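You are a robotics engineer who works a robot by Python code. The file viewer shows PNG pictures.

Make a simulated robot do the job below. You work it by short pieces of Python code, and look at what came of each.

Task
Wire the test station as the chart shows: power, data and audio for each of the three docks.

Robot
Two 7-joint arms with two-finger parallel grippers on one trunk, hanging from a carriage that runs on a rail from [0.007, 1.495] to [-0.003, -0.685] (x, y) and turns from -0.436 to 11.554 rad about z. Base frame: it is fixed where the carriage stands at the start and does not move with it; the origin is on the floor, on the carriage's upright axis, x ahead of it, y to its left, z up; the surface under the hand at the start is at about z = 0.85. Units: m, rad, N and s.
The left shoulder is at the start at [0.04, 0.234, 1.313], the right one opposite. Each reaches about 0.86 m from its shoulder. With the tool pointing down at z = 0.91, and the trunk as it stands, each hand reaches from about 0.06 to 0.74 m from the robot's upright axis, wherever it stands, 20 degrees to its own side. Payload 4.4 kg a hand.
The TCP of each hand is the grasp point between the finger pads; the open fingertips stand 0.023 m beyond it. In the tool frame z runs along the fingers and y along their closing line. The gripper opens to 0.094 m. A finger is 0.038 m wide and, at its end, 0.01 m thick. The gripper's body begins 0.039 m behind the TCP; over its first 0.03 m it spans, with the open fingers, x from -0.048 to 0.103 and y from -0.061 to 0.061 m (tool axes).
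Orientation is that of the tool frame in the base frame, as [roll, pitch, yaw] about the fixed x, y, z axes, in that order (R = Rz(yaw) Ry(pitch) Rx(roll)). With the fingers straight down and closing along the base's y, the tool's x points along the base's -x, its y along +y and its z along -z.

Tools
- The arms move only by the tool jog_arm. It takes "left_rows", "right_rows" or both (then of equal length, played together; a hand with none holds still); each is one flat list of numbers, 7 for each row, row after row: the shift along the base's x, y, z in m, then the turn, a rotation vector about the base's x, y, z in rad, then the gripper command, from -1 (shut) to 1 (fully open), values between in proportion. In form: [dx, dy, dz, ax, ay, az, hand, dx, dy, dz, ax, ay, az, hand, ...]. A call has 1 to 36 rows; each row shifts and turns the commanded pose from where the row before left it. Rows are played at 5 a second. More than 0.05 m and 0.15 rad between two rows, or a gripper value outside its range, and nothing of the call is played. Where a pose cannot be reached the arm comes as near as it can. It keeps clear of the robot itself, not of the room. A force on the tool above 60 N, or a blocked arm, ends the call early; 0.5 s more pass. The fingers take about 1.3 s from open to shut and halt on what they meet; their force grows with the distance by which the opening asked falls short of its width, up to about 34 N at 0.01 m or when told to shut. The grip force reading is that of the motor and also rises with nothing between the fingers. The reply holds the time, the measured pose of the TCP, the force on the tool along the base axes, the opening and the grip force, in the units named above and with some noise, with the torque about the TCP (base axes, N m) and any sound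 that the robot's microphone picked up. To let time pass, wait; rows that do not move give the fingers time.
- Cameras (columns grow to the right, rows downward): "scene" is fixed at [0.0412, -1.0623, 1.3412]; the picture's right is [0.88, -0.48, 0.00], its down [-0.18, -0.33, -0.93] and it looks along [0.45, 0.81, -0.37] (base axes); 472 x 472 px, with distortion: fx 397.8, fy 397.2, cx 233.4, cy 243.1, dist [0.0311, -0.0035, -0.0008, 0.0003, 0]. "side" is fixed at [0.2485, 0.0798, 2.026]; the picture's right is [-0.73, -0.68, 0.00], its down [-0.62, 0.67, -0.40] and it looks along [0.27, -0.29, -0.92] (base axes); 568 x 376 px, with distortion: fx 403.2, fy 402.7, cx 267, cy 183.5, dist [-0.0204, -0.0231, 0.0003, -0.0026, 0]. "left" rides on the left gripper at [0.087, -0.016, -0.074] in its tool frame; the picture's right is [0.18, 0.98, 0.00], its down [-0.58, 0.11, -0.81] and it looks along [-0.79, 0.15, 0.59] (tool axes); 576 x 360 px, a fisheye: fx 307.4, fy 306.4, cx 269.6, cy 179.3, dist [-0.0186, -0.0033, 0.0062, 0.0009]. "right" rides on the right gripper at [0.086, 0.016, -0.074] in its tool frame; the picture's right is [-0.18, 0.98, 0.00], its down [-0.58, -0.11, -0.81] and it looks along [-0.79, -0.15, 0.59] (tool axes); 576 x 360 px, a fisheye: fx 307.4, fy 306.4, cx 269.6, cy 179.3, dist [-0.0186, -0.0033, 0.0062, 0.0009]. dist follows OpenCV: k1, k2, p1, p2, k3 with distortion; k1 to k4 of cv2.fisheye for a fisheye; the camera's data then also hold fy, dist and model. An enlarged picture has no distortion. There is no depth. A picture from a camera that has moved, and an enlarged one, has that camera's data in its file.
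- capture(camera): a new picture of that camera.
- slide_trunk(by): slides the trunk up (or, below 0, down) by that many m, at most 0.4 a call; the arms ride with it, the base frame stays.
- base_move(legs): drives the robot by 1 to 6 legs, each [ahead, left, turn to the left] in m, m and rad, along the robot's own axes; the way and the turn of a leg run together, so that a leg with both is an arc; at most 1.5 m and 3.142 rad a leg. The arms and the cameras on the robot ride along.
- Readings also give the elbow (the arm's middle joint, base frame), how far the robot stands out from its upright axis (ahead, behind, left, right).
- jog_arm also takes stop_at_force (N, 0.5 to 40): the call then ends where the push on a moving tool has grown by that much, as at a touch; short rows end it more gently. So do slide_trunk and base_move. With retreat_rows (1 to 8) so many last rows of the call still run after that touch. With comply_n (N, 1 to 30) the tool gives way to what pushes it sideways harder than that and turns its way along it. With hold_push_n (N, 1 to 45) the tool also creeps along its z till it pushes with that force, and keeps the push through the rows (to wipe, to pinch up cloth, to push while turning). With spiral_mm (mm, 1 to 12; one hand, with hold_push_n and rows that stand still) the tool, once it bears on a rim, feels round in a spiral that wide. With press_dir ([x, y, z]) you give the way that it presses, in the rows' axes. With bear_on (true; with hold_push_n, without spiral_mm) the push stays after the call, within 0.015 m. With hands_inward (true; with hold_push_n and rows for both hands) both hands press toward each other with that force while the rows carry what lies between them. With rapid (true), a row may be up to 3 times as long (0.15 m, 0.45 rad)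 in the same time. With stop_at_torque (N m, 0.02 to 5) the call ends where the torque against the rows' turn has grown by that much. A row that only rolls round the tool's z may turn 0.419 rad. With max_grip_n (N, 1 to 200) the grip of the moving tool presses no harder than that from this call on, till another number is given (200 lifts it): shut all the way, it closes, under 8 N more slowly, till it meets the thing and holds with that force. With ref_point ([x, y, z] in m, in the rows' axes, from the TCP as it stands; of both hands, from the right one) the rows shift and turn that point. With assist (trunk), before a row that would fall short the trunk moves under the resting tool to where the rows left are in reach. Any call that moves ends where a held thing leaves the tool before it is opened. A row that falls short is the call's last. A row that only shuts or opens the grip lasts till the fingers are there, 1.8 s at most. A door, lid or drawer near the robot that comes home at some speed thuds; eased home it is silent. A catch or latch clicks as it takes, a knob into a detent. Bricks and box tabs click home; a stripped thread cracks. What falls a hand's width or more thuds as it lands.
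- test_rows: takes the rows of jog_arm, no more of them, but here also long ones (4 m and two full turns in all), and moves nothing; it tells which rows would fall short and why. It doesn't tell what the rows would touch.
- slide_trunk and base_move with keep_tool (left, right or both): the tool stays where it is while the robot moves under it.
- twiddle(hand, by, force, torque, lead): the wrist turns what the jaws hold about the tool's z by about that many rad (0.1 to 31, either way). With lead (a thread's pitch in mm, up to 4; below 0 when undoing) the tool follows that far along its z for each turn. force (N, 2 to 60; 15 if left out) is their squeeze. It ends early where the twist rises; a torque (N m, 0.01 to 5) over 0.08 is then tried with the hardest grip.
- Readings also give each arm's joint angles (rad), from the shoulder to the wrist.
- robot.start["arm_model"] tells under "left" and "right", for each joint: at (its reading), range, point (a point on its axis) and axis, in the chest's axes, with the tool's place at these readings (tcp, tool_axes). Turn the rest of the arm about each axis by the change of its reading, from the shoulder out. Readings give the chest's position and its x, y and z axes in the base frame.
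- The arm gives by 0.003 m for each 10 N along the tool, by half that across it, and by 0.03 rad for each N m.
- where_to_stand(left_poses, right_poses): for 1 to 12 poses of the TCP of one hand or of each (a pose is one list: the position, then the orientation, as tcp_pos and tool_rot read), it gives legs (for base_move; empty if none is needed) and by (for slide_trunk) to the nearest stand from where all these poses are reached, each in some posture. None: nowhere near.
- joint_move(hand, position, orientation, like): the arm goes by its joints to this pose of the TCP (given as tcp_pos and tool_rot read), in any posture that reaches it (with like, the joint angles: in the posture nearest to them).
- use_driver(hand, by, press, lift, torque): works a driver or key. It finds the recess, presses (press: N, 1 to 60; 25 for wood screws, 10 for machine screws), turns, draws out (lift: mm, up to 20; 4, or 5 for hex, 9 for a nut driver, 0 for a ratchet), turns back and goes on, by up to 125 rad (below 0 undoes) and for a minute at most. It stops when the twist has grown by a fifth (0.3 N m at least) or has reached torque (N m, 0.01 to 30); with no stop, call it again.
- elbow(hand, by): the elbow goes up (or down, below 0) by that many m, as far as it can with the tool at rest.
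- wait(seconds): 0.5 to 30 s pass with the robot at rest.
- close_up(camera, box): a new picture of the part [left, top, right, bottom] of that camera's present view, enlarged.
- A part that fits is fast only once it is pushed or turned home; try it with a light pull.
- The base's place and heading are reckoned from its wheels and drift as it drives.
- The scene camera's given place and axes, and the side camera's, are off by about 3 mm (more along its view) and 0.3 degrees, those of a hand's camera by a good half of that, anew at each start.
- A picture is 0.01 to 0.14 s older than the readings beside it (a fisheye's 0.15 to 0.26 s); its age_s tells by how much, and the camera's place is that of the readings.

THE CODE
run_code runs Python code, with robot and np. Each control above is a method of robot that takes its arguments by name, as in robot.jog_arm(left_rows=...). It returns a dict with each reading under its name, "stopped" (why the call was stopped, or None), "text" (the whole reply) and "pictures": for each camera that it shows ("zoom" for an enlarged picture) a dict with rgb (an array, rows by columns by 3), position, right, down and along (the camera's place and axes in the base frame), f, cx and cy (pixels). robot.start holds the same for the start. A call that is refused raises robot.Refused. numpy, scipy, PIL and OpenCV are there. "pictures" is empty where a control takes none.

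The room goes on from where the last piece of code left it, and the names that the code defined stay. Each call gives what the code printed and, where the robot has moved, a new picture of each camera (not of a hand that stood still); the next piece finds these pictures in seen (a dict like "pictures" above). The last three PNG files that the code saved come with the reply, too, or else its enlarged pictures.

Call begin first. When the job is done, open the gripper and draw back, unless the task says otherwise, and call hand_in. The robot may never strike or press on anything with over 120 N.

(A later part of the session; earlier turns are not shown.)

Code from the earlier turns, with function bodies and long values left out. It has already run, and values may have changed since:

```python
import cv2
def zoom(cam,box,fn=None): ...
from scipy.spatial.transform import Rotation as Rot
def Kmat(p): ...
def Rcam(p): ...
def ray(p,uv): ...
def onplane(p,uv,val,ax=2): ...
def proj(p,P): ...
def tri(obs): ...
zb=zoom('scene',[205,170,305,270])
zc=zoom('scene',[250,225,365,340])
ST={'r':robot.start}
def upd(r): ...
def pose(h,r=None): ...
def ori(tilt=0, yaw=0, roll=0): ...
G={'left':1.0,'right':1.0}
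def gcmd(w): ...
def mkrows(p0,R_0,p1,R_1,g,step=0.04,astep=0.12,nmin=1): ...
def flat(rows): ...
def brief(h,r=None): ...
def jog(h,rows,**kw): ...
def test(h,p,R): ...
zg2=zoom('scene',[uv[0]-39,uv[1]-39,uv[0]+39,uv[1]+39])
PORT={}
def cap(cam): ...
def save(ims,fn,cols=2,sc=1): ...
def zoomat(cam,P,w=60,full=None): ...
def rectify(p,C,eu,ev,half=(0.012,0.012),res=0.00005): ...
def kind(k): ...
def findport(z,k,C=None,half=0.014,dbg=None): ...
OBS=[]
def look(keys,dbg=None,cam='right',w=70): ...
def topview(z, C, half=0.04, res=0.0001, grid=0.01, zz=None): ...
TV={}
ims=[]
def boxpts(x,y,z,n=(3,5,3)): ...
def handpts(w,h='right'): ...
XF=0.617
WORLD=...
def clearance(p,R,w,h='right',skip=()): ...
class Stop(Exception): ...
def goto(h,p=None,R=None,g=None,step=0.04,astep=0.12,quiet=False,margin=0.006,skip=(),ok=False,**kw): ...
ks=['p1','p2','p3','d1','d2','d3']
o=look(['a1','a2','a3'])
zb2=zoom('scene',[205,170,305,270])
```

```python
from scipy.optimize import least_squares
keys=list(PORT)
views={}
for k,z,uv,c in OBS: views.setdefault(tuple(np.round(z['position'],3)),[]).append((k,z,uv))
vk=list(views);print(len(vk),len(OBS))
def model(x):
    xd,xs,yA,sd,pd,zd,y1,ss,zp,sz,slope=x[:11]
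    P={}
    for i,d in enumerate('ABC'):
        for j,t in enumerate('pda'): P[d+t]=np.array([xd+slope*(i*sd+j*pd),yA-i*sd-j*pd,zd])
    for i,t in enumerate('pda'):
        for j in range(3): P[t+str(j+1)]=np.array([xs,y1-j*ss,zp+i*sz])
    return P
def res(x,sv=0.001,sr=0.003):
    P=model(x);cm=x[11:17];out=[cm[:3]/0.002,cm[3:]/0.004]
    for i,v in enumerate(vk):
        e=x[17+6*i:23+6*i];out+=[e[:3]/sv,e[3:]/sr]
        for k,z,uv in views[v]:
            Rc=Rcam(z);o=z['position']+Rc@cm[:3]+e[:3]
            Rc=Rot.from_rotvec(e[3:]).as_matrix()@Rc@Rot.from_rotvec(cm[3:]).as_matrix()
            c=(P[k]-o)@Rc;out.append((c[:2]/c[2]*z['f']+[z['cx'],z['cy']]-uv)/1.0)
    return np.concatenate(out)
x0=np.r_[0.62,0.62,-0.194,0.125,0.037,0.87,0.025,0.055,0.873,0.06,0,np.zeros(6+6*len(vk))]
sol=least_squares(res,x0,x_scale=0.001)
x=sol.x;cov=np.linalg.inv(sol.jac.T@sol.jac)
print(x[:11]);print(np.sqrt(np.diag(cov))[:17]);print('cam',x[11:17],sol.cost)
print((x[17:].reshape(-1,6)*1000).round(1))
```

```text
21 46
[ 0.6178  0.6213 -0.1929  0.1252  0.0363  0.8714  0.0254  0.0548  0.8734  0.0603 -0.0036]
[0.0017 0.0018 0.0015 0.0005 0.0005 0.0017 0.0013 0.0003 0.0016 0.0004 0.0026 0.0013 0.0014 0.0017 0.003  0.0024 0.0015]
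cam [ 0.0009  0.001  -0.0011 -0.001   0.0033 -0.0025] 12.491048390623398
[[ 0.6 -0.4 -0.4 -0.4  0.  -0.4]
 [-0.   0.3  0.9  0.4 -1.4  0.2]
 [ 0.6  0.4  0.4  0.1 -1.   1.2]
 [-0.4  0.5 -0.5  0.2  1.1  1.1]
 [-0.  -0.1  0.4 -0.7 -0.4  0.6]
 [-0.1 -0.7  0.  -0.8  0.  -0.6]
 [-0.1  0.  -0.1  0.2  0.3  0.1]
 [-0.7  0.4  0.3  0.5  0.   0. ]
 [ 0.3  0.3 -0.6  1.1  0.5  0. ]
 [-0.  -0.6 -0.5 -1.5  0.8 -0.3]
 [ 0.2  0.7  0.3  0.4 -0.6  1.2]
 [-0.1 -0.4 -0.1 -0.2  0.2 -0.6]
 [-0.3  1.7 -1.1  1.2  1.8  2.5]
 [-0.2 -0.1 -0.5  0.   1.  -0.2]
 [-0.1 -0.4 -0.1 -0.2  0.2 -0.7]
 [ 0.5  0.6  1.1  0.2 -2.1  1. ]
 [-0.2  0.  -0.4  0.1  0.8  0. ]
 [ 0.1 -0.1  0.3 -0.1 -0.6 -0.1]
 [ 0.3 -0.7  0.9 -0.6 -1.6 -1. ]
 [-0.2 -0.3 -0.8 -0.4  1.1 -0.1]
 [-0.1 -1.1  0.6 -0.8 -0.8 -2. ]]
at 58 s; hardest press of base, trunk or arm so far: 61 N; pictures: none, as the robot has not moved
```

```python
CM=x[11:17].copy(); PORT=model(x)
for k in PORT: print(k,PORT[k])
WORLD['stack'][0][0]=0.620
def fix(p):
    # apply the fitted mount correction to a right-hand picture
    if p.get('fixed'): return p
    q=dict(p);Rc=Rcam(p);q['position']=p['position']+Rc@CM[:3];Rc=Rc@Rot.from_rotvec(CM[3:]).as_matrix()
    q['right'],q['down'],q['along']=Rc.T;q['fixed']=True;return q
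def shot(P,w,cam='right',full=None):
    z=zoomat(cam,P,w,full)
    if cam=='right': z=fix(z)
    z['tcp']={h:pose(h) for h in('left','right')}; z['w']={h:ST['r'][h+'_width'] for h in('left','right')}
    return z
def settle(t=0.5): return upd(robot.wait(seconds=t))
REF={}
def mkref(ks,C):
    settle();f=cap('right')
    z=shot(C,230,full=f)
    for k in ks:
        zz=shot(PORT[k],70,full=f); d=findport(zz,k)
        REF[k]=(z,d[0]); print(k,(d[0]-PORT[k])*1000)
for j in '123':
    y=PORT['p'+j][1]
    for t,zz,tl in (('a',1.025,12),('d',0.965,20),('p',0.91,20)):
        goto('right',[0.55,y,zz],ori(tl),quiet=True); mkref([t+j],PORT[t+j])
goto('right',[0.53,-0.1,0.93],ori(10),quiet=True)
for d in 'ABC':
    goto('right',[0.545,PORT[d+'d'][1],0.915],ori(12),quiet=True); mkref([d+'p',d+'d',d+'a'],PORT[d+'d']+[0,0,0.01])
save([rectify(REF[k][0],REF[k][1],[0,-1,0],[0,0,-1],(0.07,0.05),0.0004)[0] for k in PORT],'a.png',3)
```

```text
Ap [ 0.6178 -0.1929  0.8714]
Ad [ 0.6177 -0.2292  0.8714]
Aa [ 0.6175 -0.2654  0.8714]
Bp [ 0.6173 -0.3181  0.8714]
Bd [ 0.6172 -0.3544  0.8714]
Ba [ 0.6171 -0.3906  0.8714]
Cp [ 0.6169 -0.4433  0.8714]
Cd [ 0.6168 -0.4796  0.8714]
Ca [ 0.6166 -0.5158  0.8714]
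p1 [0.6213 0.0254 0.8734]
p2 [ 0.6213 -0.0294  0.8734]
p3 [ 0.6213 -0.0842  0.8734]
d1 [0.6213 0.0254 0.9337]
d2 [ 0.6213 -0.0294  0.9337]
d3 [ 0.6213 -0.0842  0.9337]
a1 [0.6213 0.0254 0.994 ]
a2 [ 0.6213 -0.0294  0.994 ]
a3 [ 0.6213 -0.0842  0.994 ]
a1 [ 0.      0.3304 -0.0967]
d1 [0.     0.8252 0.9146]
p1 [ 0.      0.5147 -0.0825]
a2 [ 0.      0.7355 -1.1835]
d2 [ 0.     -0.0128  0.142 ]
p2 [0.     0.3319 0.9247]
a3 [ 0.      0.3201 -0.5341]
d3 [ 0.     -1.6112  0.4421]
p3 [ 0.     -0.2084 -0.2513]
Ap [ 0.     -0.5061  0.1054]
Ad [ 0.     -0.4019  0.0995]
Aa [ 0.     -0.3419  0.049 ]
Bp [ 0.      0.5489 -0.8091]
Bd [ 0.      0.4378 -0.8408]
Ba [ 0.      0.2714 -0.8704]
Cp [ 0.      0.4504 -0.3757]
Cd [ 0.      0.4926 -0.3658]
Ca [ 0.      0.5129 -0.3912]
at 77 s; hardest press of base, trunk or arm so far: 61 N; pictures: scene, right, side, a.png
```

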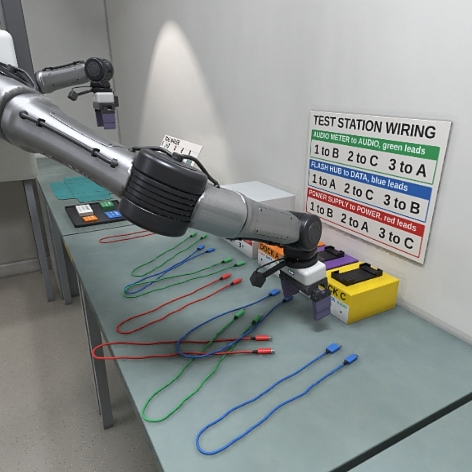

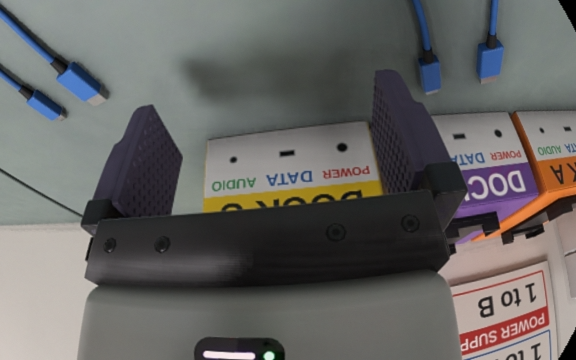

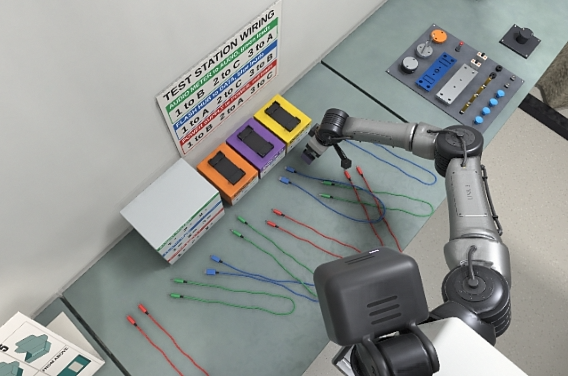

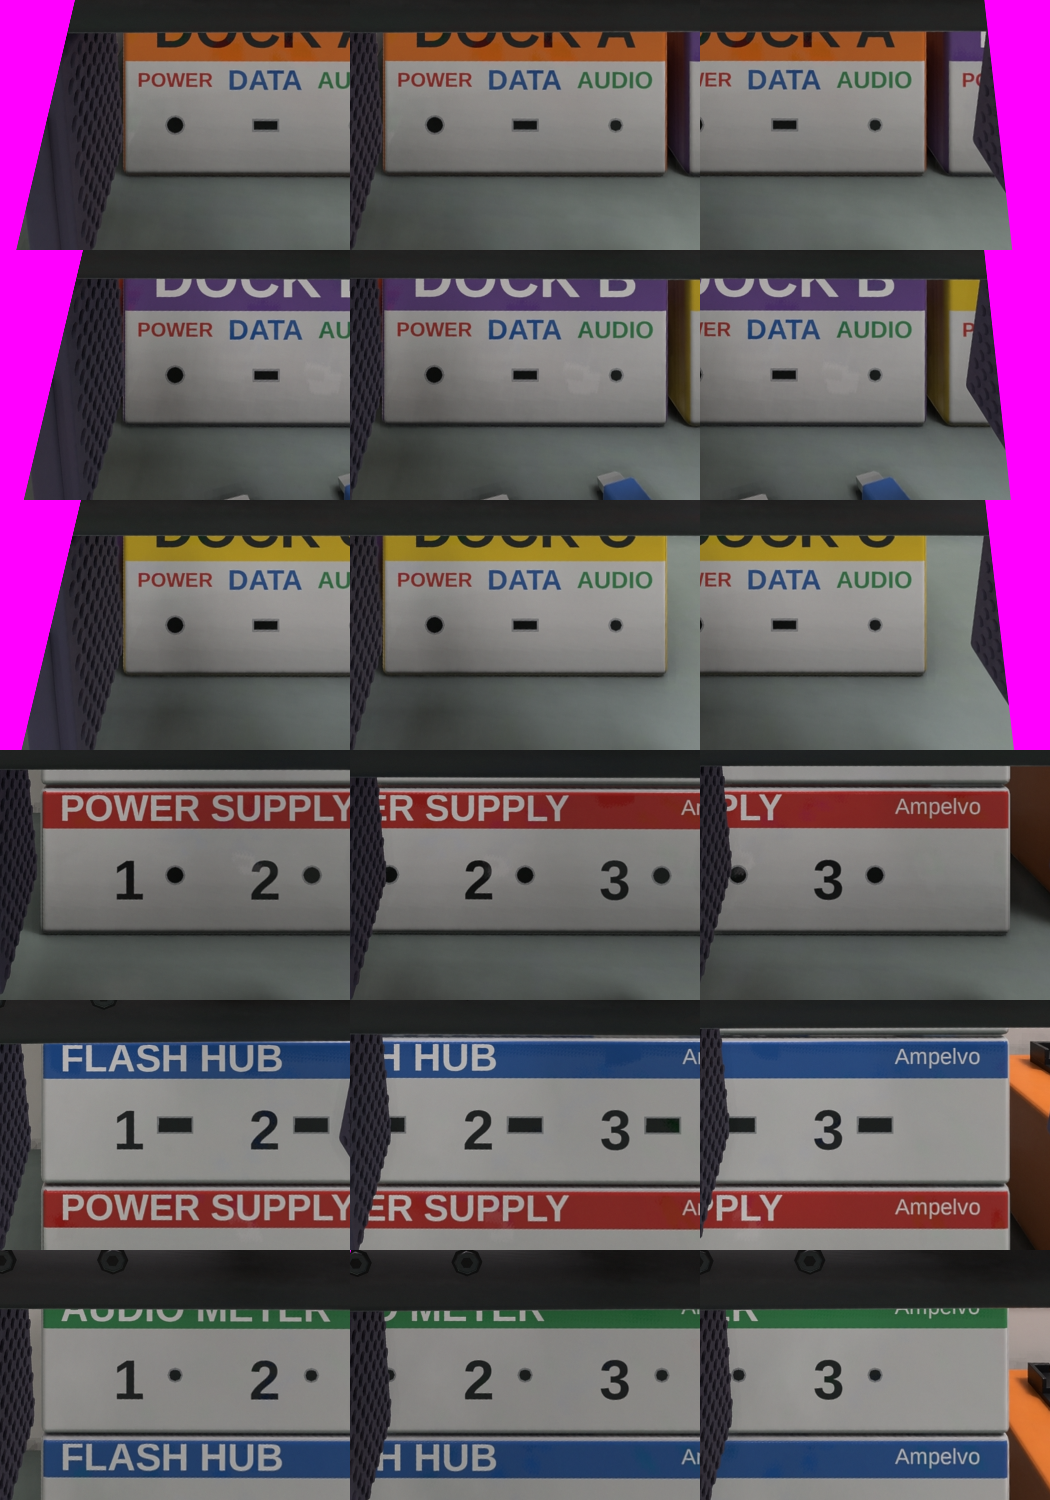

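```python
TZ=0.8505
DIM={'red':dict(L=0.025,W=0.0105,H=0.0105,pin=0.009,rnd=True,col='r'),'green':dict(L=0.024,W=0.009,H=0.009,pin=0.010,rnd=True,col='g'),
     'A':dict(L=0.024,W=0.0155,H=0.0078,pin=0.009,rnd=False,col='b'),'C':dict(L=0.024,W=0.012,H=0.0065,pin=0.006,rnd=False,col='b')}
def shape(d):
    L,W,H=d['L']/2,d['W']/2,d['H']/2
    if d['rnd']:
        a=np.linspace(0,2*np.pi,32,endpoint=False);e=0.0004
        return np.array([[s*(L-de),(W-e+de)*np.cos(t),(W-e+de)*np.sin(t)] for s in(-1,1) for de in(0,e) for t in a])
    e=0.0007
    return np.array([[sx*(L-e*(i!=0)),sy*(W-e*(i!=1)),sz*(H-e*(i!=2))] for sx in(-1,1) for sy in(-1,1) for sz in(-1,1) for i in range(3)])
def cmask(rgb,col):
    a=cv2.GaussianBlur(rgb,(0,0),0.8).astype(float);r,g,b=a[...,0],a[...,1],a[...,2]
    if col=='r': m=(r>1.55*g+5)&(r>1.55*b+5)
    if col=='g': m=(g>1.38*r+4)&(g>1.18*b)
    if col=='b': m=(b>1.75*r+5)&(b>1.25*g)
    return m.astype(np.uint8)
def pp(z,P):
    c=(np.atleast_2d(P)-z['position'])@Rcam(z); return c[:,:2]/c[:,2:]*z['f']+[z['cx'],z['cy']]
def blob(z,C,d):
    m=cmask(z['rgb'],d['col']); s=z['f']/((np.array(C)-z['position'])@z['along'])
    k=int(0.0050*s)|1
    mo=cv2.morphologyEx(m,cv2.MORPH_OPEN,cv2.getStructuringElement(cv2.MORPH_ELLIPSE,(k,k)))
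    n,lab,st,ce=cv2.connectedComponentsWithStats(mo); u=pp(z,C)[0]
    c=[i for i in range(1,n) if st[i,4]>(0.008*s)**2]
    if not c: raise Stop('no plug seen')
    i=min(c,key=lambda i:np.linalg.norm(ce[i]-u))
    k2=int(0.002*s)|1
    mm=m&cv2.dilate((lab==i).astype(np.uint8),np.ones((k2,k2),np.uint8))
    mm=cv2.morphologyEx(mm,cv2.MORPH_OPEN,np.ones((3,3),np.uint8))
    pts=cv2.convexHull(cv2.findNonZero(mm)).reshape(-1,2).astype(float)
    return pts,s
DIRS=np.array([[np.cos(a),np.sin(a)] for a in np.linspace(0,2*np.pi,72,endpoint=False)])
def Rp(hd,pt=0,rl=0): return Rot.from_euler('ZYX',[hd,-pt,rl],degrees=True)
def drawplug(z,C,Rr,d,im=None):
    im=z['rgb'].copy() if im is None else im
    h=cv2.convexHull(pp(z,C+Rr.apply(shape(d))).astype(np.float32)).reshape(-1,2)
    cv2.polylines(im,[np.round(h*16).astype(np.int32)],True,(255,255,0),1,cv2.LINE_AA,4)
    t=pp(z,C+Rr.apply([d['L']/2+d['pin'],0,0]))[0];cv2.drawMarker(im,(int(round(t[0])),int(round(t[1]))),(0,255,255),cv2.MARKER_CROSS,12,1)
    return im
def fitplug(z,C,hd,typ,tz=None):
    d=DIM[typ];zc=(TZ if tz is None else tz)+d['H']/2;C=np.array([C[0],C[1],zc])
    pts,s=blob(z,C,d);hm=(pts@DIRS.T).max(0)+0.5;sh=shape(d)
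    c0=onplane(z,(pts.max(0)+pts.min(0))/2,zc)
    f=lambda v:((pp(z,np.array([v[0]/1e3,v[1]/1e3,zc])+Rp(v[2]).apply(sh))@DIRS.T).max(0)-hm)/s*1000
    so=min((least_squares(f,[c0[0]*1e3,c0[1]*1e3,hd+k],loss='soft_l1',f_scale=0.2,diff_step=None) for k in(-25,0,25)),key=lambda s:s.cost)
    C=np.array([so.x[0]/1e3,so.x[1]/1e3,zc]);rms=np.sqrt(np.mean(so.fun**2))
    return C,so.x[2],rms,drawplug(z,C,Rp(so.x[2]),d)
def hvec(hd): return np.array([np.cos(np.radians(hd)),np.sin(np.radians(hd)),0])
OUT=0.005   # body front stands this far ahead of the finger edge
def graspxy(C,hd,typ,out=OUT): return C+hvec(hd)*(DIM[typ]['L']/2-out-0.019)
goto('right',[0.50,-0.40,0.93],ori(0,0),quiet=True)
C=np.array([0.502,-0.2502,0.856]);hd=14.3
g=graspxy(C,hd,'red')
goto('right',[g[0],g[1],0.90],ori(0,hd),g=gcmd(0.034));settle(1.0)
z=shot(C,110);C1,hd1,rms,im=fitplug(z,C,hd,'red');print(C1,hd1,rms)
C2,hd2,rms2,im2=fitplug(fix(TV['r']),C,hd,'red');print(C2,hd2,rms2)
save([im,im2],'a.png')
```

```text
right t=79.0 [ 0.4888 -0.2503  0.9   ] tilt/roll/yaw [-0.2  0.1 13.9] F [0.1, -0.7, 0.6] w 0.0344 g 0.1 
[ 0.5039 -0.2499  0.8558] 15.771183035997286 0.680534892808543
[ 0.5027 -0.249   0.8558] 15.64333468571739 0.2986715316116168
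at 80 s; hardest press of base, trunk or arm so far: 61 N; pictures: scene, right, side, a.png
```

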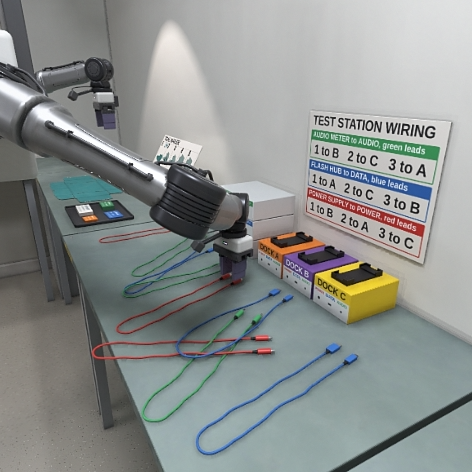

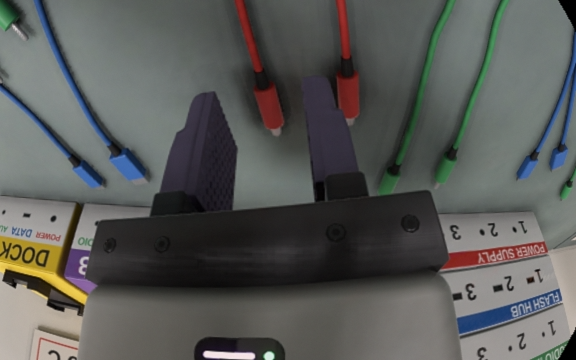

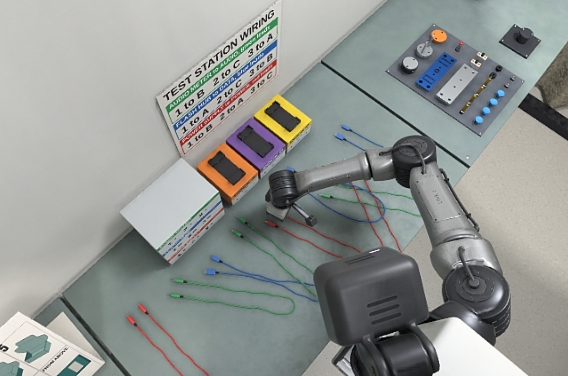

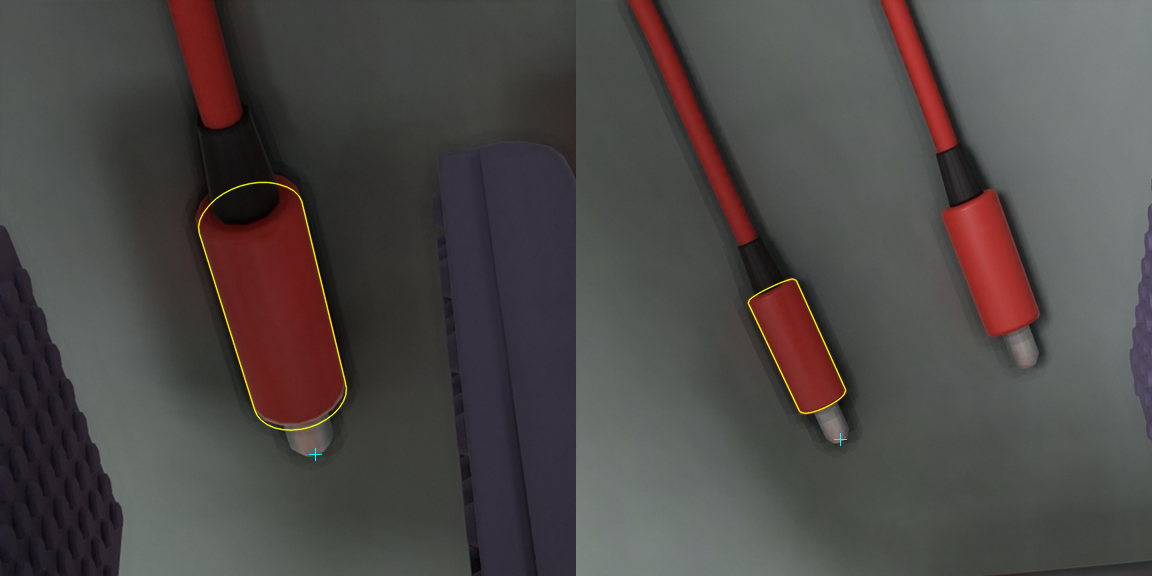

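```python
def fitplug(z,C,hd,typ,tz=None):
    d=DIM[typ];zc=(TZ if tz is None else tz)+d['H']/2;C=np.array([C[0],C[1],zc])
    pts,s=blob(z,C,d);hm=(pts@DIRS.T).max(0)+1.0;sh=shape(d)
    c0=onplane(z,(pts.max(0)+pts.min(0))/2,zc)
    w=np.ones(len(DIRS))
    f=lambda v:w*((pp(z,np.array([v[0]/1e3,v[1]/1e3,zc])+Rp(v[2]).apply(sh))@DIRS.T).max(0)-hm)/s*1000
    so=min((least_squares(f,[c0[0]*1e3,c0[1]*1e3,hd+k],loss='soft_l1',f_scale=0.2) for k in(-25,0,25)),key=lambda s:s.cost)
    C=np.array([so.x[0]/1e3,so.x[1]/1e3,zc]);rear=(pp(z,C-hvec(so.x[2])*0.01)-pp(z,C))[0];rear/=np.linalg.norm(rear)
    w[:]=(DIRS@rear<0.25)
    so=least_squares(f,so.x,loss='soft_l1',f_scale=0.2)
    C=np.array([so.x[0]/1e3,so.x[1]/1e3,zc]);rms=np.sqrt(np.sum(so.fun**2)/w.sum())
    return C,so.x[2],rms,drawplug(z,C,Rp(so.x[2]),d)
C1,hd1,rms,im=fitplug(z,C,hd,'red');print(C1,hd1,rms)
g=graspxy(C1,hd1,'red')
FT=(('finger','table'),)
goto('right',[g[0],g[1],0.883],ori(0,hd1),g=gcmd(0.030))
r=goto('right',[g[0],g[1],0.868],ori(0,hd1),step=0.001,skip=FT,ok=True,stop_at_force=3)
print(r['text'])
settle();brief('right')
z=shot(C1,110)
tz=pose('right')[0][2]-0.023
C2,hd2,rms,im2=fitplug(z,C1,hd1,'red',tz);print(C2,hd2,rms,'tool',pose('right')[1].inv().apply(C2-pose('right')[0]))
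save([im,im2],'a.png')
```

```text
[ 0.5032 -0.2501  0.8558] 15.893800740146936 0.0887216713612135
right t=81.0 [ 0.4941 -0.2559  0.8833] tilt/roll/yaw [ 0.1  0.1 16.1] F [0.7, 0.8, -0.1] w 0.0306 g 0.0 
right t=83.3 [ 0.4956 -0.2537  0.8729] tilt/roll/yaw [ 0.1  0.1 16.1] F [-0.7, -0.2, -0.4] w 0.0306 g 0.1 STOP:stopped in row 9 (right hand): the force on the tool changed by as much as was asked; the commanded pose now lies on the row's line, as far along as the tool got
time_s: 83.3
left_tcp_pos: [0.3572, 0.4237, 1.2192]
left_tool_rot: [-3.141, -0.001, -3.139]
left_contact_force: [-0.5, -0.5, -0.6]
left_wrist_torque: [-0.04, 0.04, 0.01]
left_width: 0.0941
left_gripper_force: 0.1
left_joint angles: [1.546, 1.501, -1.323, 2.197, 1.702, -1.754, 0.709]
left_elbow: [0.0949, 0.6061, 1.3186]
right_tcp_pos: [0.4956, -0.2537, 0.8729]
right_tool_rot: [3.139, 0.001, -2.861]
right_contact_force: [-0.7, -0.2, -0.4]
right_wrist_torque: [0.01, -0.01, 0.01]
right_width: 0.0306
right_gripper_force: 0.1
right_joint angles: [0.97, 0.775, -1.492, 1.606, -2.021, 1.25, -2.532]
right_elbow: [0.2815, -0.4688, 1.1512]
right joints allow a turn about the tool's z of: [6.109, -0.524]
trunk travel left (down, up): [-0.449, 0.321]
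robot x, y, heading: [-0.0015, 0.0008, 0.007]
stands out: [0.549, 0.094, 0.677, 0.547]
chest position: [-0.0003, 0.0001, 1.3128]
chest axes: [[1.0, 0.0028, 0.0], [-0.0028, 1.0, 0.0], [0.0, 0.0, 1.0]]
hardest press of base, trunk or arm so far: 61 N
stops so far: 2
stopped in row 9 (right hand): the force on the tool changed by as much as was asked; the commanded pose now lies on the row's line, as far along as the tool got
right t=83.8 [ 0.4954 -0.2524  0.8738] tilt/roll/yaw [ 0.1  0.1 16.1] F [-0.5, 0.1, -0.3] w 0.0306 g 0.1 
[ 0.5014 -0.2497  0.856 ] 15.916217215632946 0.06581205470934805 tool [-0.0065  0.0009  0.0178]
at 84 s; hardest press of base, trunk or arm so far: 61 N; pictures: scene, right, side, a.png
```

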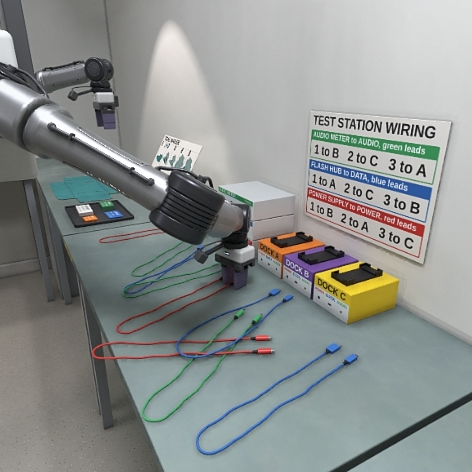

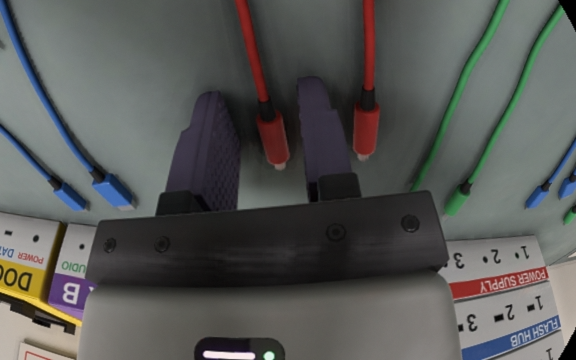

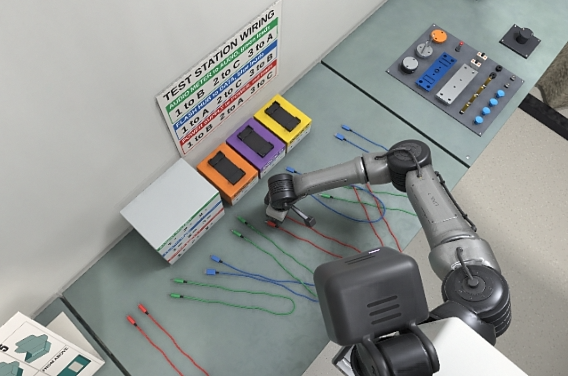

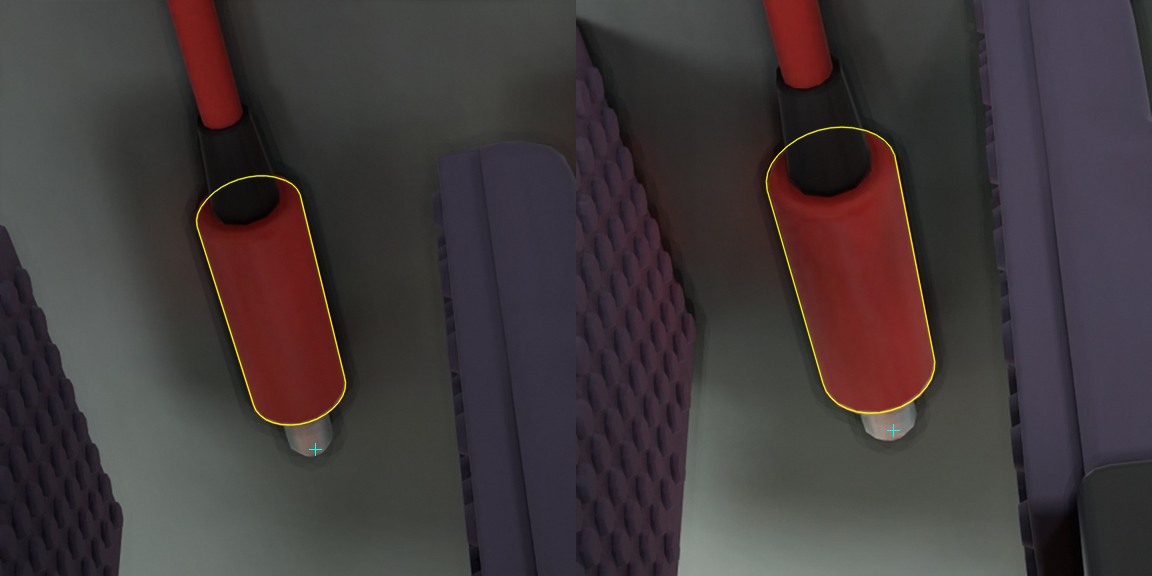

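```python
_goto=goto
def goto(h,p=None,R=None,g=None,fine=False,quiet=False,**kw):
    r=_goto(h,p,R,g,quiet=True,**kw)
    if r['stopped']: return r
    settle()
    if fine:
        for i in range(3):
            p0,R_0=pose(h)
            if (p is None or np.linalg.norm(p0-p)<0.0005) and (R is None or (R*R_0.inv()).magnitude()<0.006): break
            r=_goto(h,p,R,quiet=True,**kw);settle()
    if not quiet: brief(h)
    return r
def grip(h,g,n=3,**kw):
    G[h]=g; r=jog(h,[[0]*6+[g]]*n,**kw); return r
g=graspxy(C2,hd2,'red')
goto('right',[g[0],g[1],0.8738],ori(0,hd2),skip=FT,fine=True)
z=shot(C1,110)
C2,hd2,rms,im2=fitplug(z,C1,hd1,'red',tz);print(C2,hd2,rms,'tool',pose('right')[1].inv().apply(C2-pose('right')[0]))
grip('right',-1,6);brief('right')
z3_=shot(C1,110)
p,R=pose('right')
goto('right',p+[0,0,0.03],skip=FT,step=0.01)
goto('right',[0.50,-0.25,0.91],ori(0,-10))
p,R=pose('right')
z4=shot(p+R.apply([-0.015,0,0.018]),110)
zs_=shot(p+R.apply([-0.015,0,0.012]),60,'scene')
save([im2,z3_,z4,zs_],'a.png')
```

```text
right t=87.9 [ 0.4912 -0.2525  0.8742] tilt/roll/yaw [-0.   0.2 16.2] F [1.1, 0.2, 0.1] w 0.0306 g 0.0 
[ 0.5022 -0.2499  0.856 ] 15.957293977482324 0.08253136816193364 tool [-0.0113 -0.0006  0.0181]
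right t=89.9 [ 0.4912 -0.2525  0.8742] tilt/roll/yaw [-0.1  0.2 16.2] F [-0.8, 0.0, 0.2] w 0.0092 g 33.7 
right t=91.6 [ 0.4894 -0.2525  0.9048] tilt/roll/yaw [-0.   0.2 16.2] F [0.7, -0.1, -0.7] w 0.0092 g 33.4 
right t=93.3 [ 0.5016 -0.2499  0.9089] tilt/roll/yaw [-0.1 -0.5 -9.9] F [-0.6, 0.4, 0.1] w 0.0092 g 34.1
at 93 s; hardest press of base, trunk or arm so far: 61 N; pictures: scene, right, side, a.png
```

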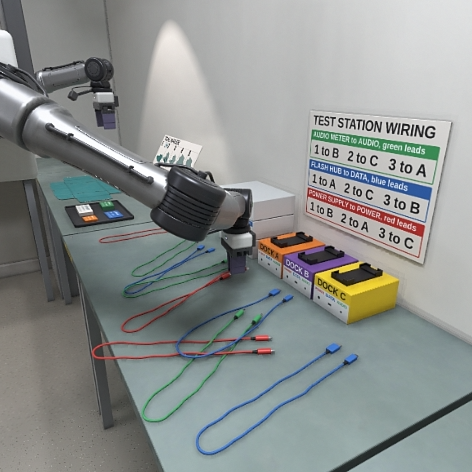

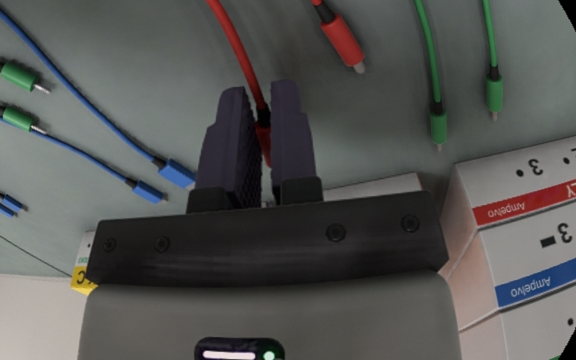

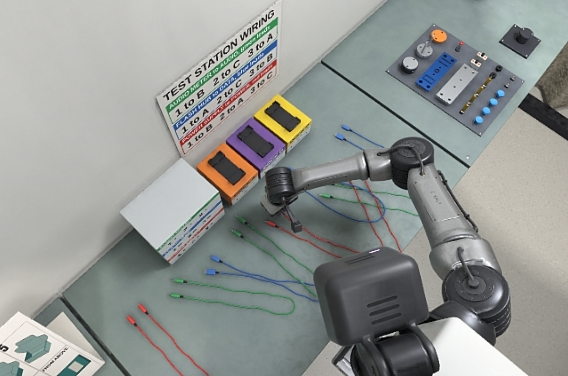

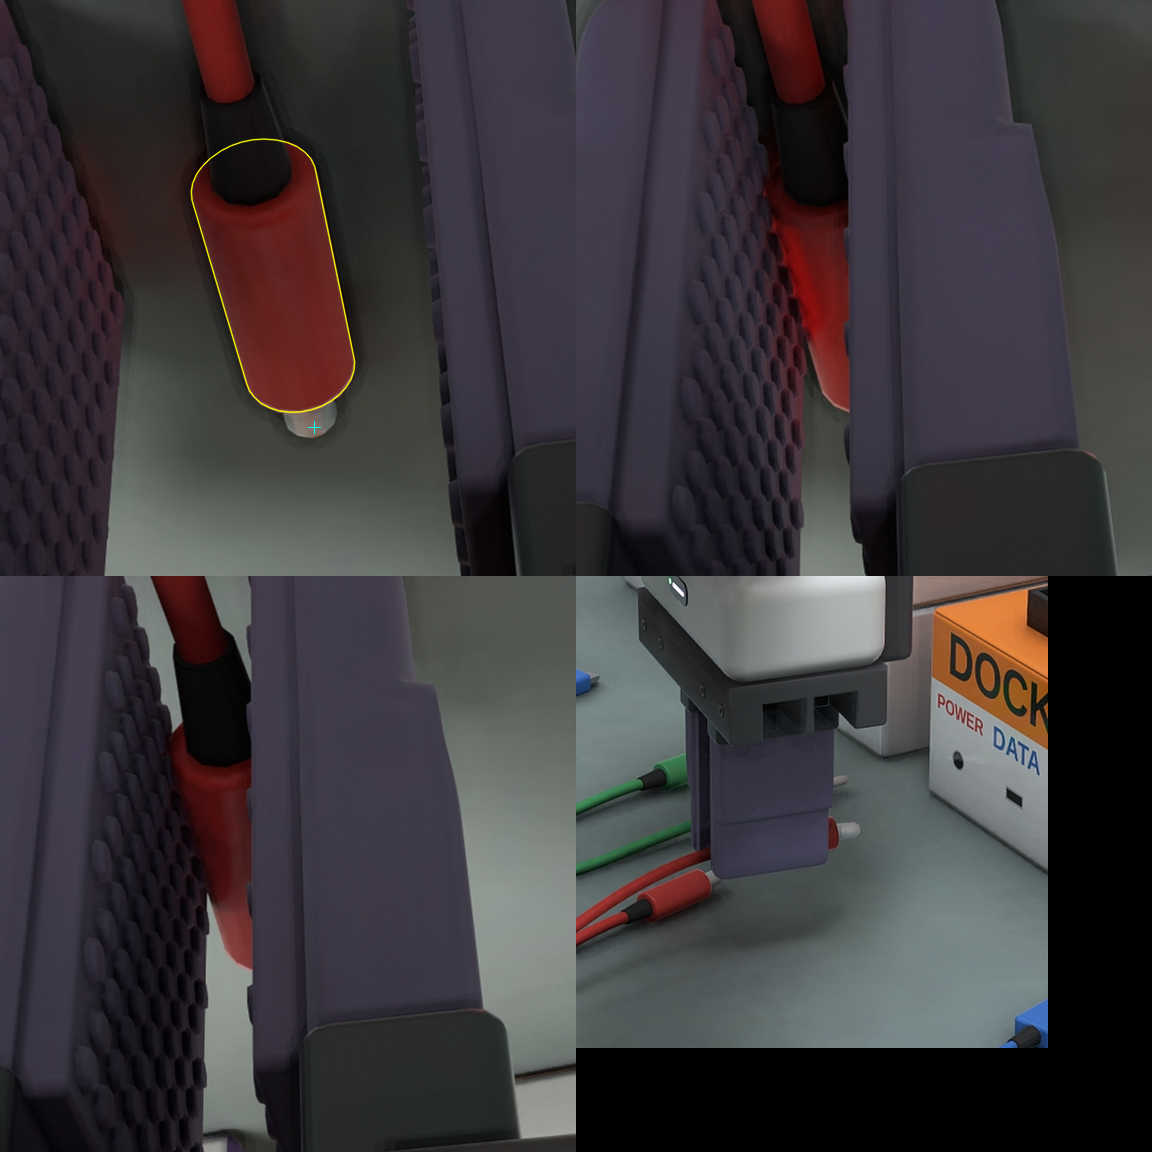

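```python
from scipy import ndimage as ndi
def handmask(z,h='right',extra=()):
    p,R=z['tcp'][h];w=z['w'][h];m=np.zeros(z['rgb'].shape[:2],np.uint8)
    parts=[boxpts((-.021,.021),(s*(w/2-.002),s*(w/2+.017)),(-.039,.025),(2,2,2)) for s in(1,-1)]+[boxpts((-.029,.029),(-.062,.062),(-.055,-.037),(2,2,2))]+list(extra)
    for P in parts:
        u=np.clip(pp(z,p+R.apply(P)),-5000,5000);cv2.fillConvexPoly(m,cv2.convexHull(u.astype(np.int32)),1)
    return m
def facebox(k):
    j='pda'.index(k[1]) if k[0] in 'ABC' else int(k[1])-1
    if k[0] in 'ABC': return (-0.018-j*0.0363,0.0906-j*0.0363,-0.045,0.0225)
    return (-0.051-j*0.0548,0.1606-j*0.0548,-0.034 if k[0]=='a' else -0.06,0.025 if k[0]=='p' else 0.05)
RES=0.0002;HF=(0.075,0.05)
def norm_img(z,C,k,extra=(),sig=1.5):
    im,_=rectify(z,C,[0,-1,0],[0,0,-1],HF,RES)
    zz=dict(z);zz['rgb']=np.repeat(((1-handmask(z,'right',extra))*100)[...,None],3,2).astype(np.uint8)
    mm,_=rectify(zz,C,[0,-1,0],[0,0,-1],HF,RES);m=(mm[...,1]>95)
    nv,nu=m.shape;U,V=np.meshgrid((np.arange(nu)-(nu-1)/2)*RES,(np.arange(nv)-(nv-1)/2)*RES)
    b=facebox(k);m&=(U>b[0])&(U<b[1])&(V>b[2])&(V<b[3])
    g=np.log(im.astype(np.float32).min(2)*0.5+im.astype(np.float32).mean(2)*0.5+15);mf=m.astype(np.float32)
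    bl=lambda s:cv2.GaussianBlur(g*mf,(0,0),s)/(cv2.GaussianBlur(mf,(0,0),s)+1e-6)
    f=(bl(sig)-bl(12))*mf
    return im,f,cv2.erode(m.astype(np.uint8),np.ones((7,7),np.uint8))>0
def register(z,k,extra=(),C=None,usedx=True):
    C=PORT[k] if C is None else C
    ir,fr,mr=norm_img(REF[k][0],REF[k][1],k);ic,fc,mc=norm_img(z,C,k,extra)
    n=35;a=(fr*mr).astype('f4');b=np.pad((fc*mc).astype('f4'),n)
    cc=cv2.matchTemplate(b,a,cv2.TM_CCORR);j,i=np.unravel_index(cc.argmax(),cc.shape)
    nv,nu=fr.shape;gy,gx=np.gradient(fr)
    sel=mr&(np.hypot(gx,gy)>0.008);J,I=np.nonzero(sel)
    ok=ndi.map_coordinates(mc.astype('f4'),[J+j-n,I+i-n],order=0)>0;J,I=J[ok],I[ok]
    u=(I-(nu-1)/2)*RES;v=(J-(nv-1)/2)*RES;o=z['position'];t=fr[J,I]
    def f(x):
        ph=x[3]/1000*10
        P=C+x[:3]/1000+np.c_[0*u,-(u*np.cos(ph)-v*np.sin(ph)),-(v*np.cos(ph)+u*np.sin(ph))]
        Q=o+(P-o)*((C[0]-o[0])/(P[:,0]-o[0]))[:,None]
        s=ndi.map_coordinates(fc,[-(Q[:,2]-C[2])/RES+(nv-1)/2,-(Q[:,1]-C[1])/RES+(nu-1)/2],order=1)
        return np.r_[s-t*x[4],x[0]*(0.02 if usedx else 10),x[3]*0.2]
    so=least_squares(f,[0.01,-(i-n)*0.2+.01,-(j-n)*0.2+.01,0.01,1],loss='cauchy',f_scale=0.05,diff_step=None)
    x=so.x;P=C+x[:3]/1000
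    Q=o+(P-o)*((C[0]-o[0])/(P[0]-o[0]))
    M=np.float32([[1,0,-(Q[1]-C[1])/RES],[0,1,-(Q[2]-C[2])/RES]])
    rw=cv2.warpAffine(ir,M,(nu,nv));dbg=ic.copy();e=cv2.Canny(cv2.GaussianBlur(rw,(0,0),1),30,60)>0
    dbg[e&cv2.warpAffine(mr.astype('u1'),M,(nu,nv)).astype(bool)]=(255,255,0);dbg[~mc]=(dbg[~mc]*0.7).astype('u1')
    return P,dict(n=len(u),med=round(float(np.median(np.abs(so.fun))),3),roll=round(float(np.degrees(x[3]/100)),2),gain=round(float(x[4]),2)),dbg
HELD=dict(typ='red',c=np.array([-0.0113,0,0.0181]),ang=0.0)
def tip_tool(H=None):
    H=H or HELD;d=DIM[H['typ']];a=np.radians(H['ang'])
    return H['c']+(d['L']/2+d['pin'])*np.array([-np.cos(a),0,np.sin(a)])
def plugbox():
    t=tip_tool();d=DIM[HELD['typ']];a=np.radians(HELD['ang']);r=t+0.075*np.array([np.cos(a),0,-np.sin(a)])
    b=boxpts((-.002,.002),(-d['W']/2-.001,d['W']/2+.001),(-.007,.007),(2,2,2))
    return [np.r_[t+b,r+b]]
def tipnow(): p,R=pose('right');return p+R.apply(tip_tool())
def tipto(P,R=None,**kw):
    R=ori(HELD['ang']) if R is None else R
    return goto('right',np.array(P)-R.apply(tip_tool()),R,**kw)
def seeport(k,**kw):
    z=shot(PORT[k]+[0,0,-0.002],300)
    P,info,dbg=register(z,k,plugbox(),**kw)
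    print('  port',k,'shift',((P-PORT[k])*1000).round(2),'port-tip mm',((P-tipnow())*1000).round(2),info)
    return P,dbg
k='Ap'
tipto(PORT[k]+[-0.03,0,0.012])
P,d1=seeport(k)
tipto(P+[-0.007,0,0],fine=True,skip=FT)
P,d2=seeport(k)
zs_=shot(PORT[k],60,'scene')
save([d1,d2,zs_],'a.png')
```

```text
right t=94.7 [ 0.5548 -0.1893  0.9027] tilt/roll/yaw [-0.2  0.1 -0.3] F [-0.4, 0.4, 0.5] w 0.0092 g 33.9 
  port Ap shift [ 0.    0.   -0.79] port-tip mm [ 30.25  -3.45 -13.86] {'n': 2923, 'med': 0.018, 'roll': 0.01, 'gain': 0.99}
right t=98.6 [ 0.578  -0.1933  0.8882] tilt/roll/yaw [ 0.3  0.5 -0.2] F [-0.5, 0.3, 0.0] w 0.0092 g 33.7 
  port Ap shift [-0.07  1.14 -1.31] port-tip mm [ 6.84  1.49 -0.14] {'n': 3742, 'med': 0.013, 'roll': -0.02, 'gain': 0.85}
at 99 s; hardest press of base, trunk or arm so far: 61 N; pictures: scene, right, side, a.png
```

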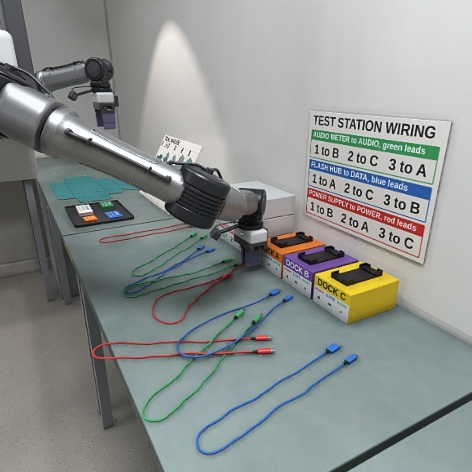

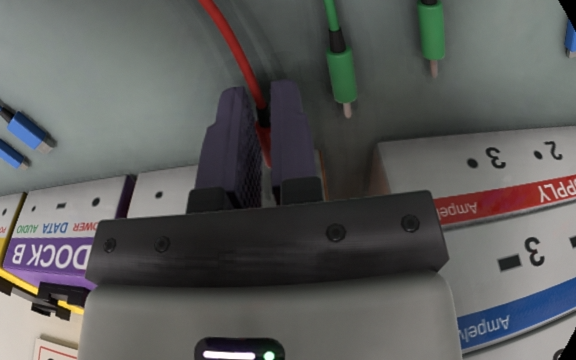

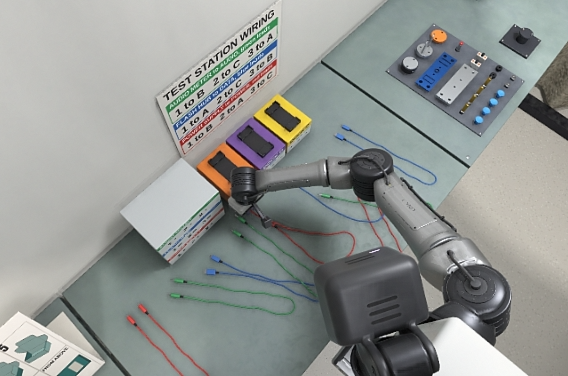

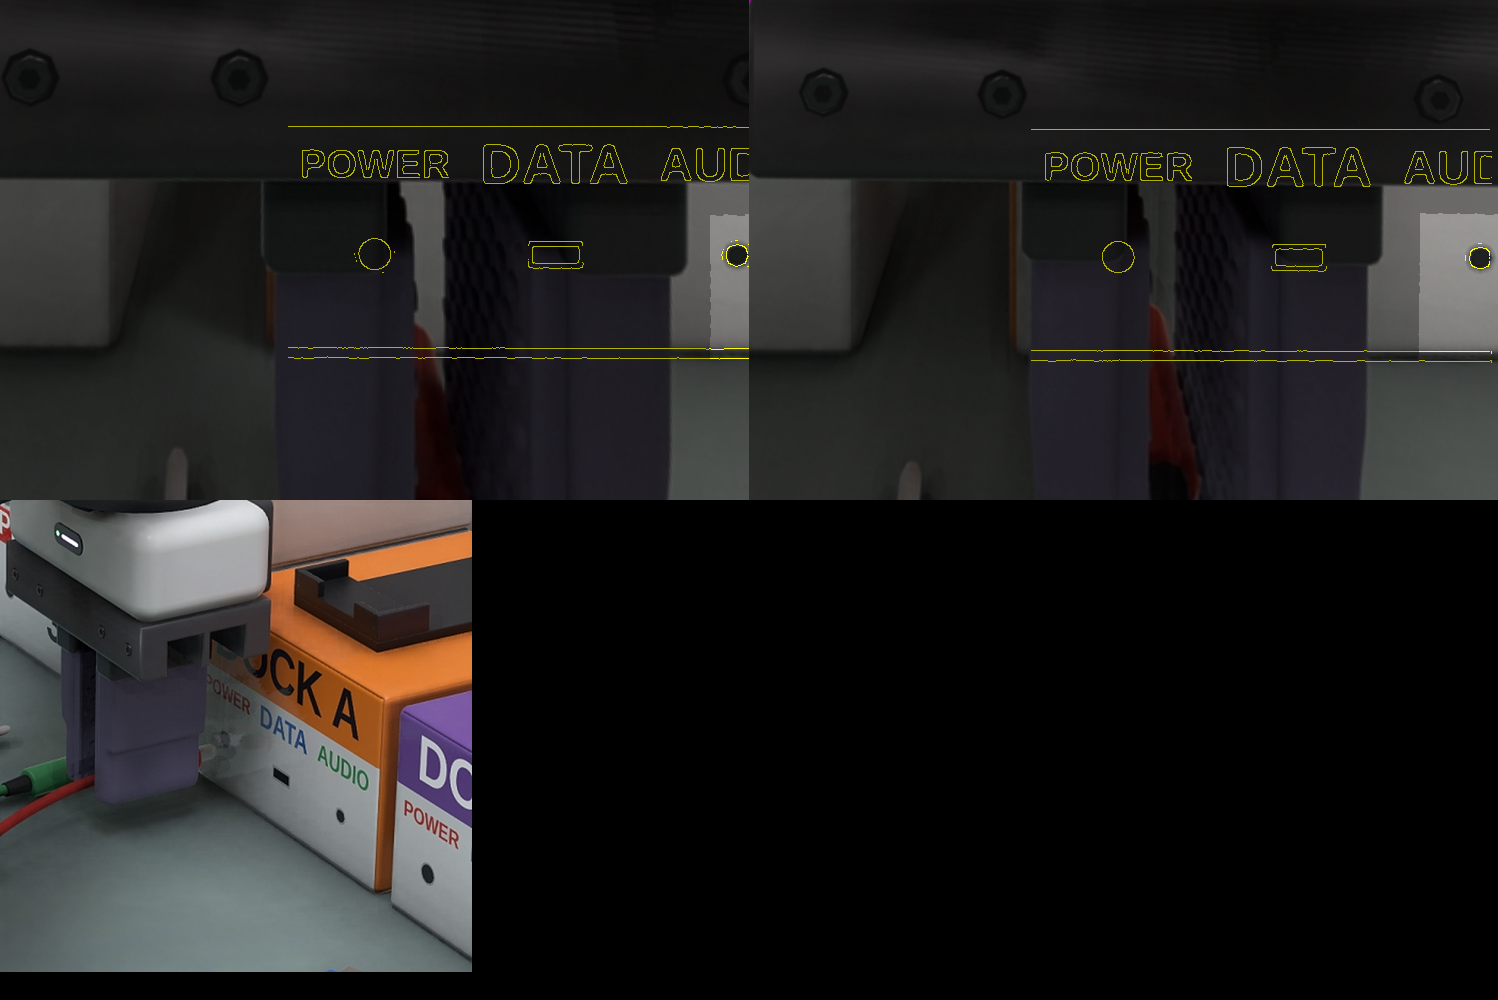

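```python
f=fix(cap('right'));p,R=pose('right')
def intool(z,uv,ax,val,pr=None):
    p,R=pr or z['tcp']['right'];o=R.inv().apply(z['position']-p);d=R.inv().apply(ray(z,uv));return o+d*(val-o[ax])/d[ax]
for uv in [(89,247),(432,191),(86,280),(449,262),(78,358),(459,350),(188,212),(324,197)]: print(uv,intool(f,uv,0,0.0265,(p,R)))
zt=zoom('side',[200,150,290,240]);zs2=shot(p+[0,0,0.07],110,'scene')
save([zt,zs2],'a.png',2,1.5)
pp_,RR=np.array([0.3612,-0.5011,1.0518]),ori(0.3,-28.5,0.3)
for uv in [(795,288),(660,290),(798,50),(655,425),(270,428)]:
    print(uv,[intool(zg2,np.array(uv)/2,1,v,(pp_,RR)) for v in(-0.015,-0.03,-0.052)])
```

```text
(89, 247) [ 0.0265 -0.0459 -0.0463]
(432, 191) [ 0.0265  0.0462 -0.038 ]
(86, 280) [ 0.0265 -0.0439 -0.0564]
(449, 262) [ 0.0265  0.0454 -0.0564]
(78, 358) [ 0.0265 -0.042  -0.0781]
(459, 350) [ 0.0265  0.044  -0.0756]
(188, 212) [ 0.0265 -0.0147 -0.0368]
(324, 197) [ 0.0265  0.0195 -0.0361]
(795, 288) [array([-0.044 , -0.015 , -0.0457]), array([-0.0427, -0.03  , -0.0516]), array([-0.0407, -0.052 , -0.0602])]
(660, 290) [array([-0.025 , -0.015 , -0.0455]), array([-0.0242, -0.03  , -0.0514]), array([-0.0229, -0.052 , -0.0601])]
(798, 50) [array([-0.0436, -0.015 , -0.0809]), array([-0.0423, -0.03  , -0.086 ]), array([-0.0403, -0.052 , -0.0934])]
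(655, 425) [array([-0.0246, -0.015 , -0.0249]), array([-0.0238, -0.03  , -0.0313]), array([-0.0225, -0.052 , -0.0407])]
(270, 428) [array([ 0.0301, -0.015 , -0.0249]), array([ 0.0297, -0.03  , -0.0313]), array([ 0.0291, -0.052 , -0.0406])]
at 99 s; hardest press of base, trunk or arm so far: 61 N; pictures: a.png
```

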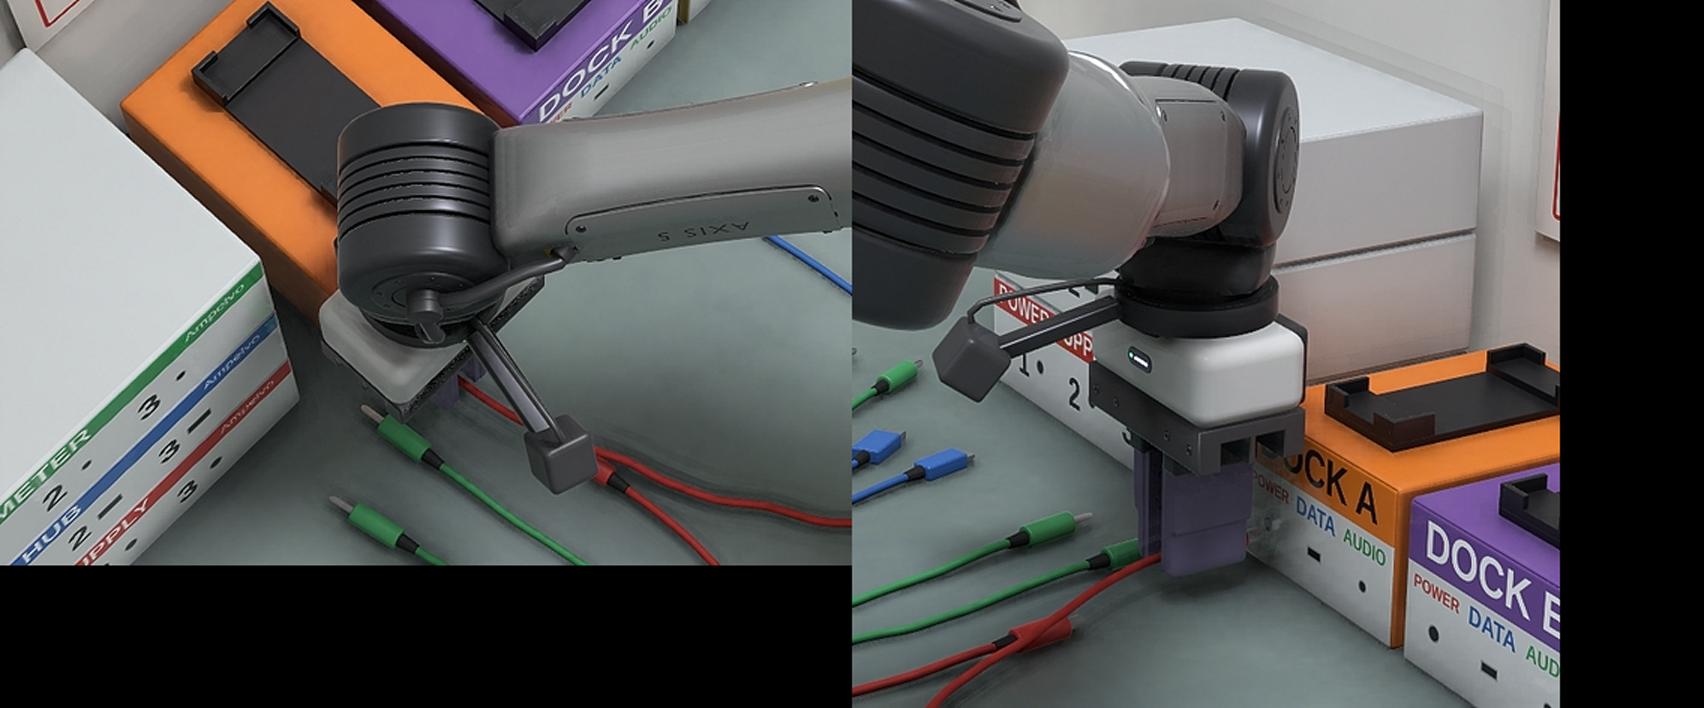

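```python
zB=zoom('scene',[283,235,361,313]);zT=zoom('side',[215,95,290,170])
save([zB,zT],'a.png',2,1.5)
print(onplane(zc,(255,173),0.617,0),onplane(zc,(138,126),0.617,0),onplane(zc,(249,303),0.617,0))
b=onplane(zc,(247,165),0.9185);print(b,onplane(zc,(247,147),b[0],0),onplane(zc,(197,137),0.9185))
```

```text
[ 0.617  -0.4038  0.934 ] [ 0.617  -0.2892  0.9194] [ 0.617  -0.4079  0.85  ]
[ 0.6419 -0.3676  0.9185] [ 0.6419 -0.3663  0.93  ] [ 0.6407 -0.3196  0.9185]
at 99 s; hardest press of base, trunk or arm so far: 61 N; pictures: a.png
```

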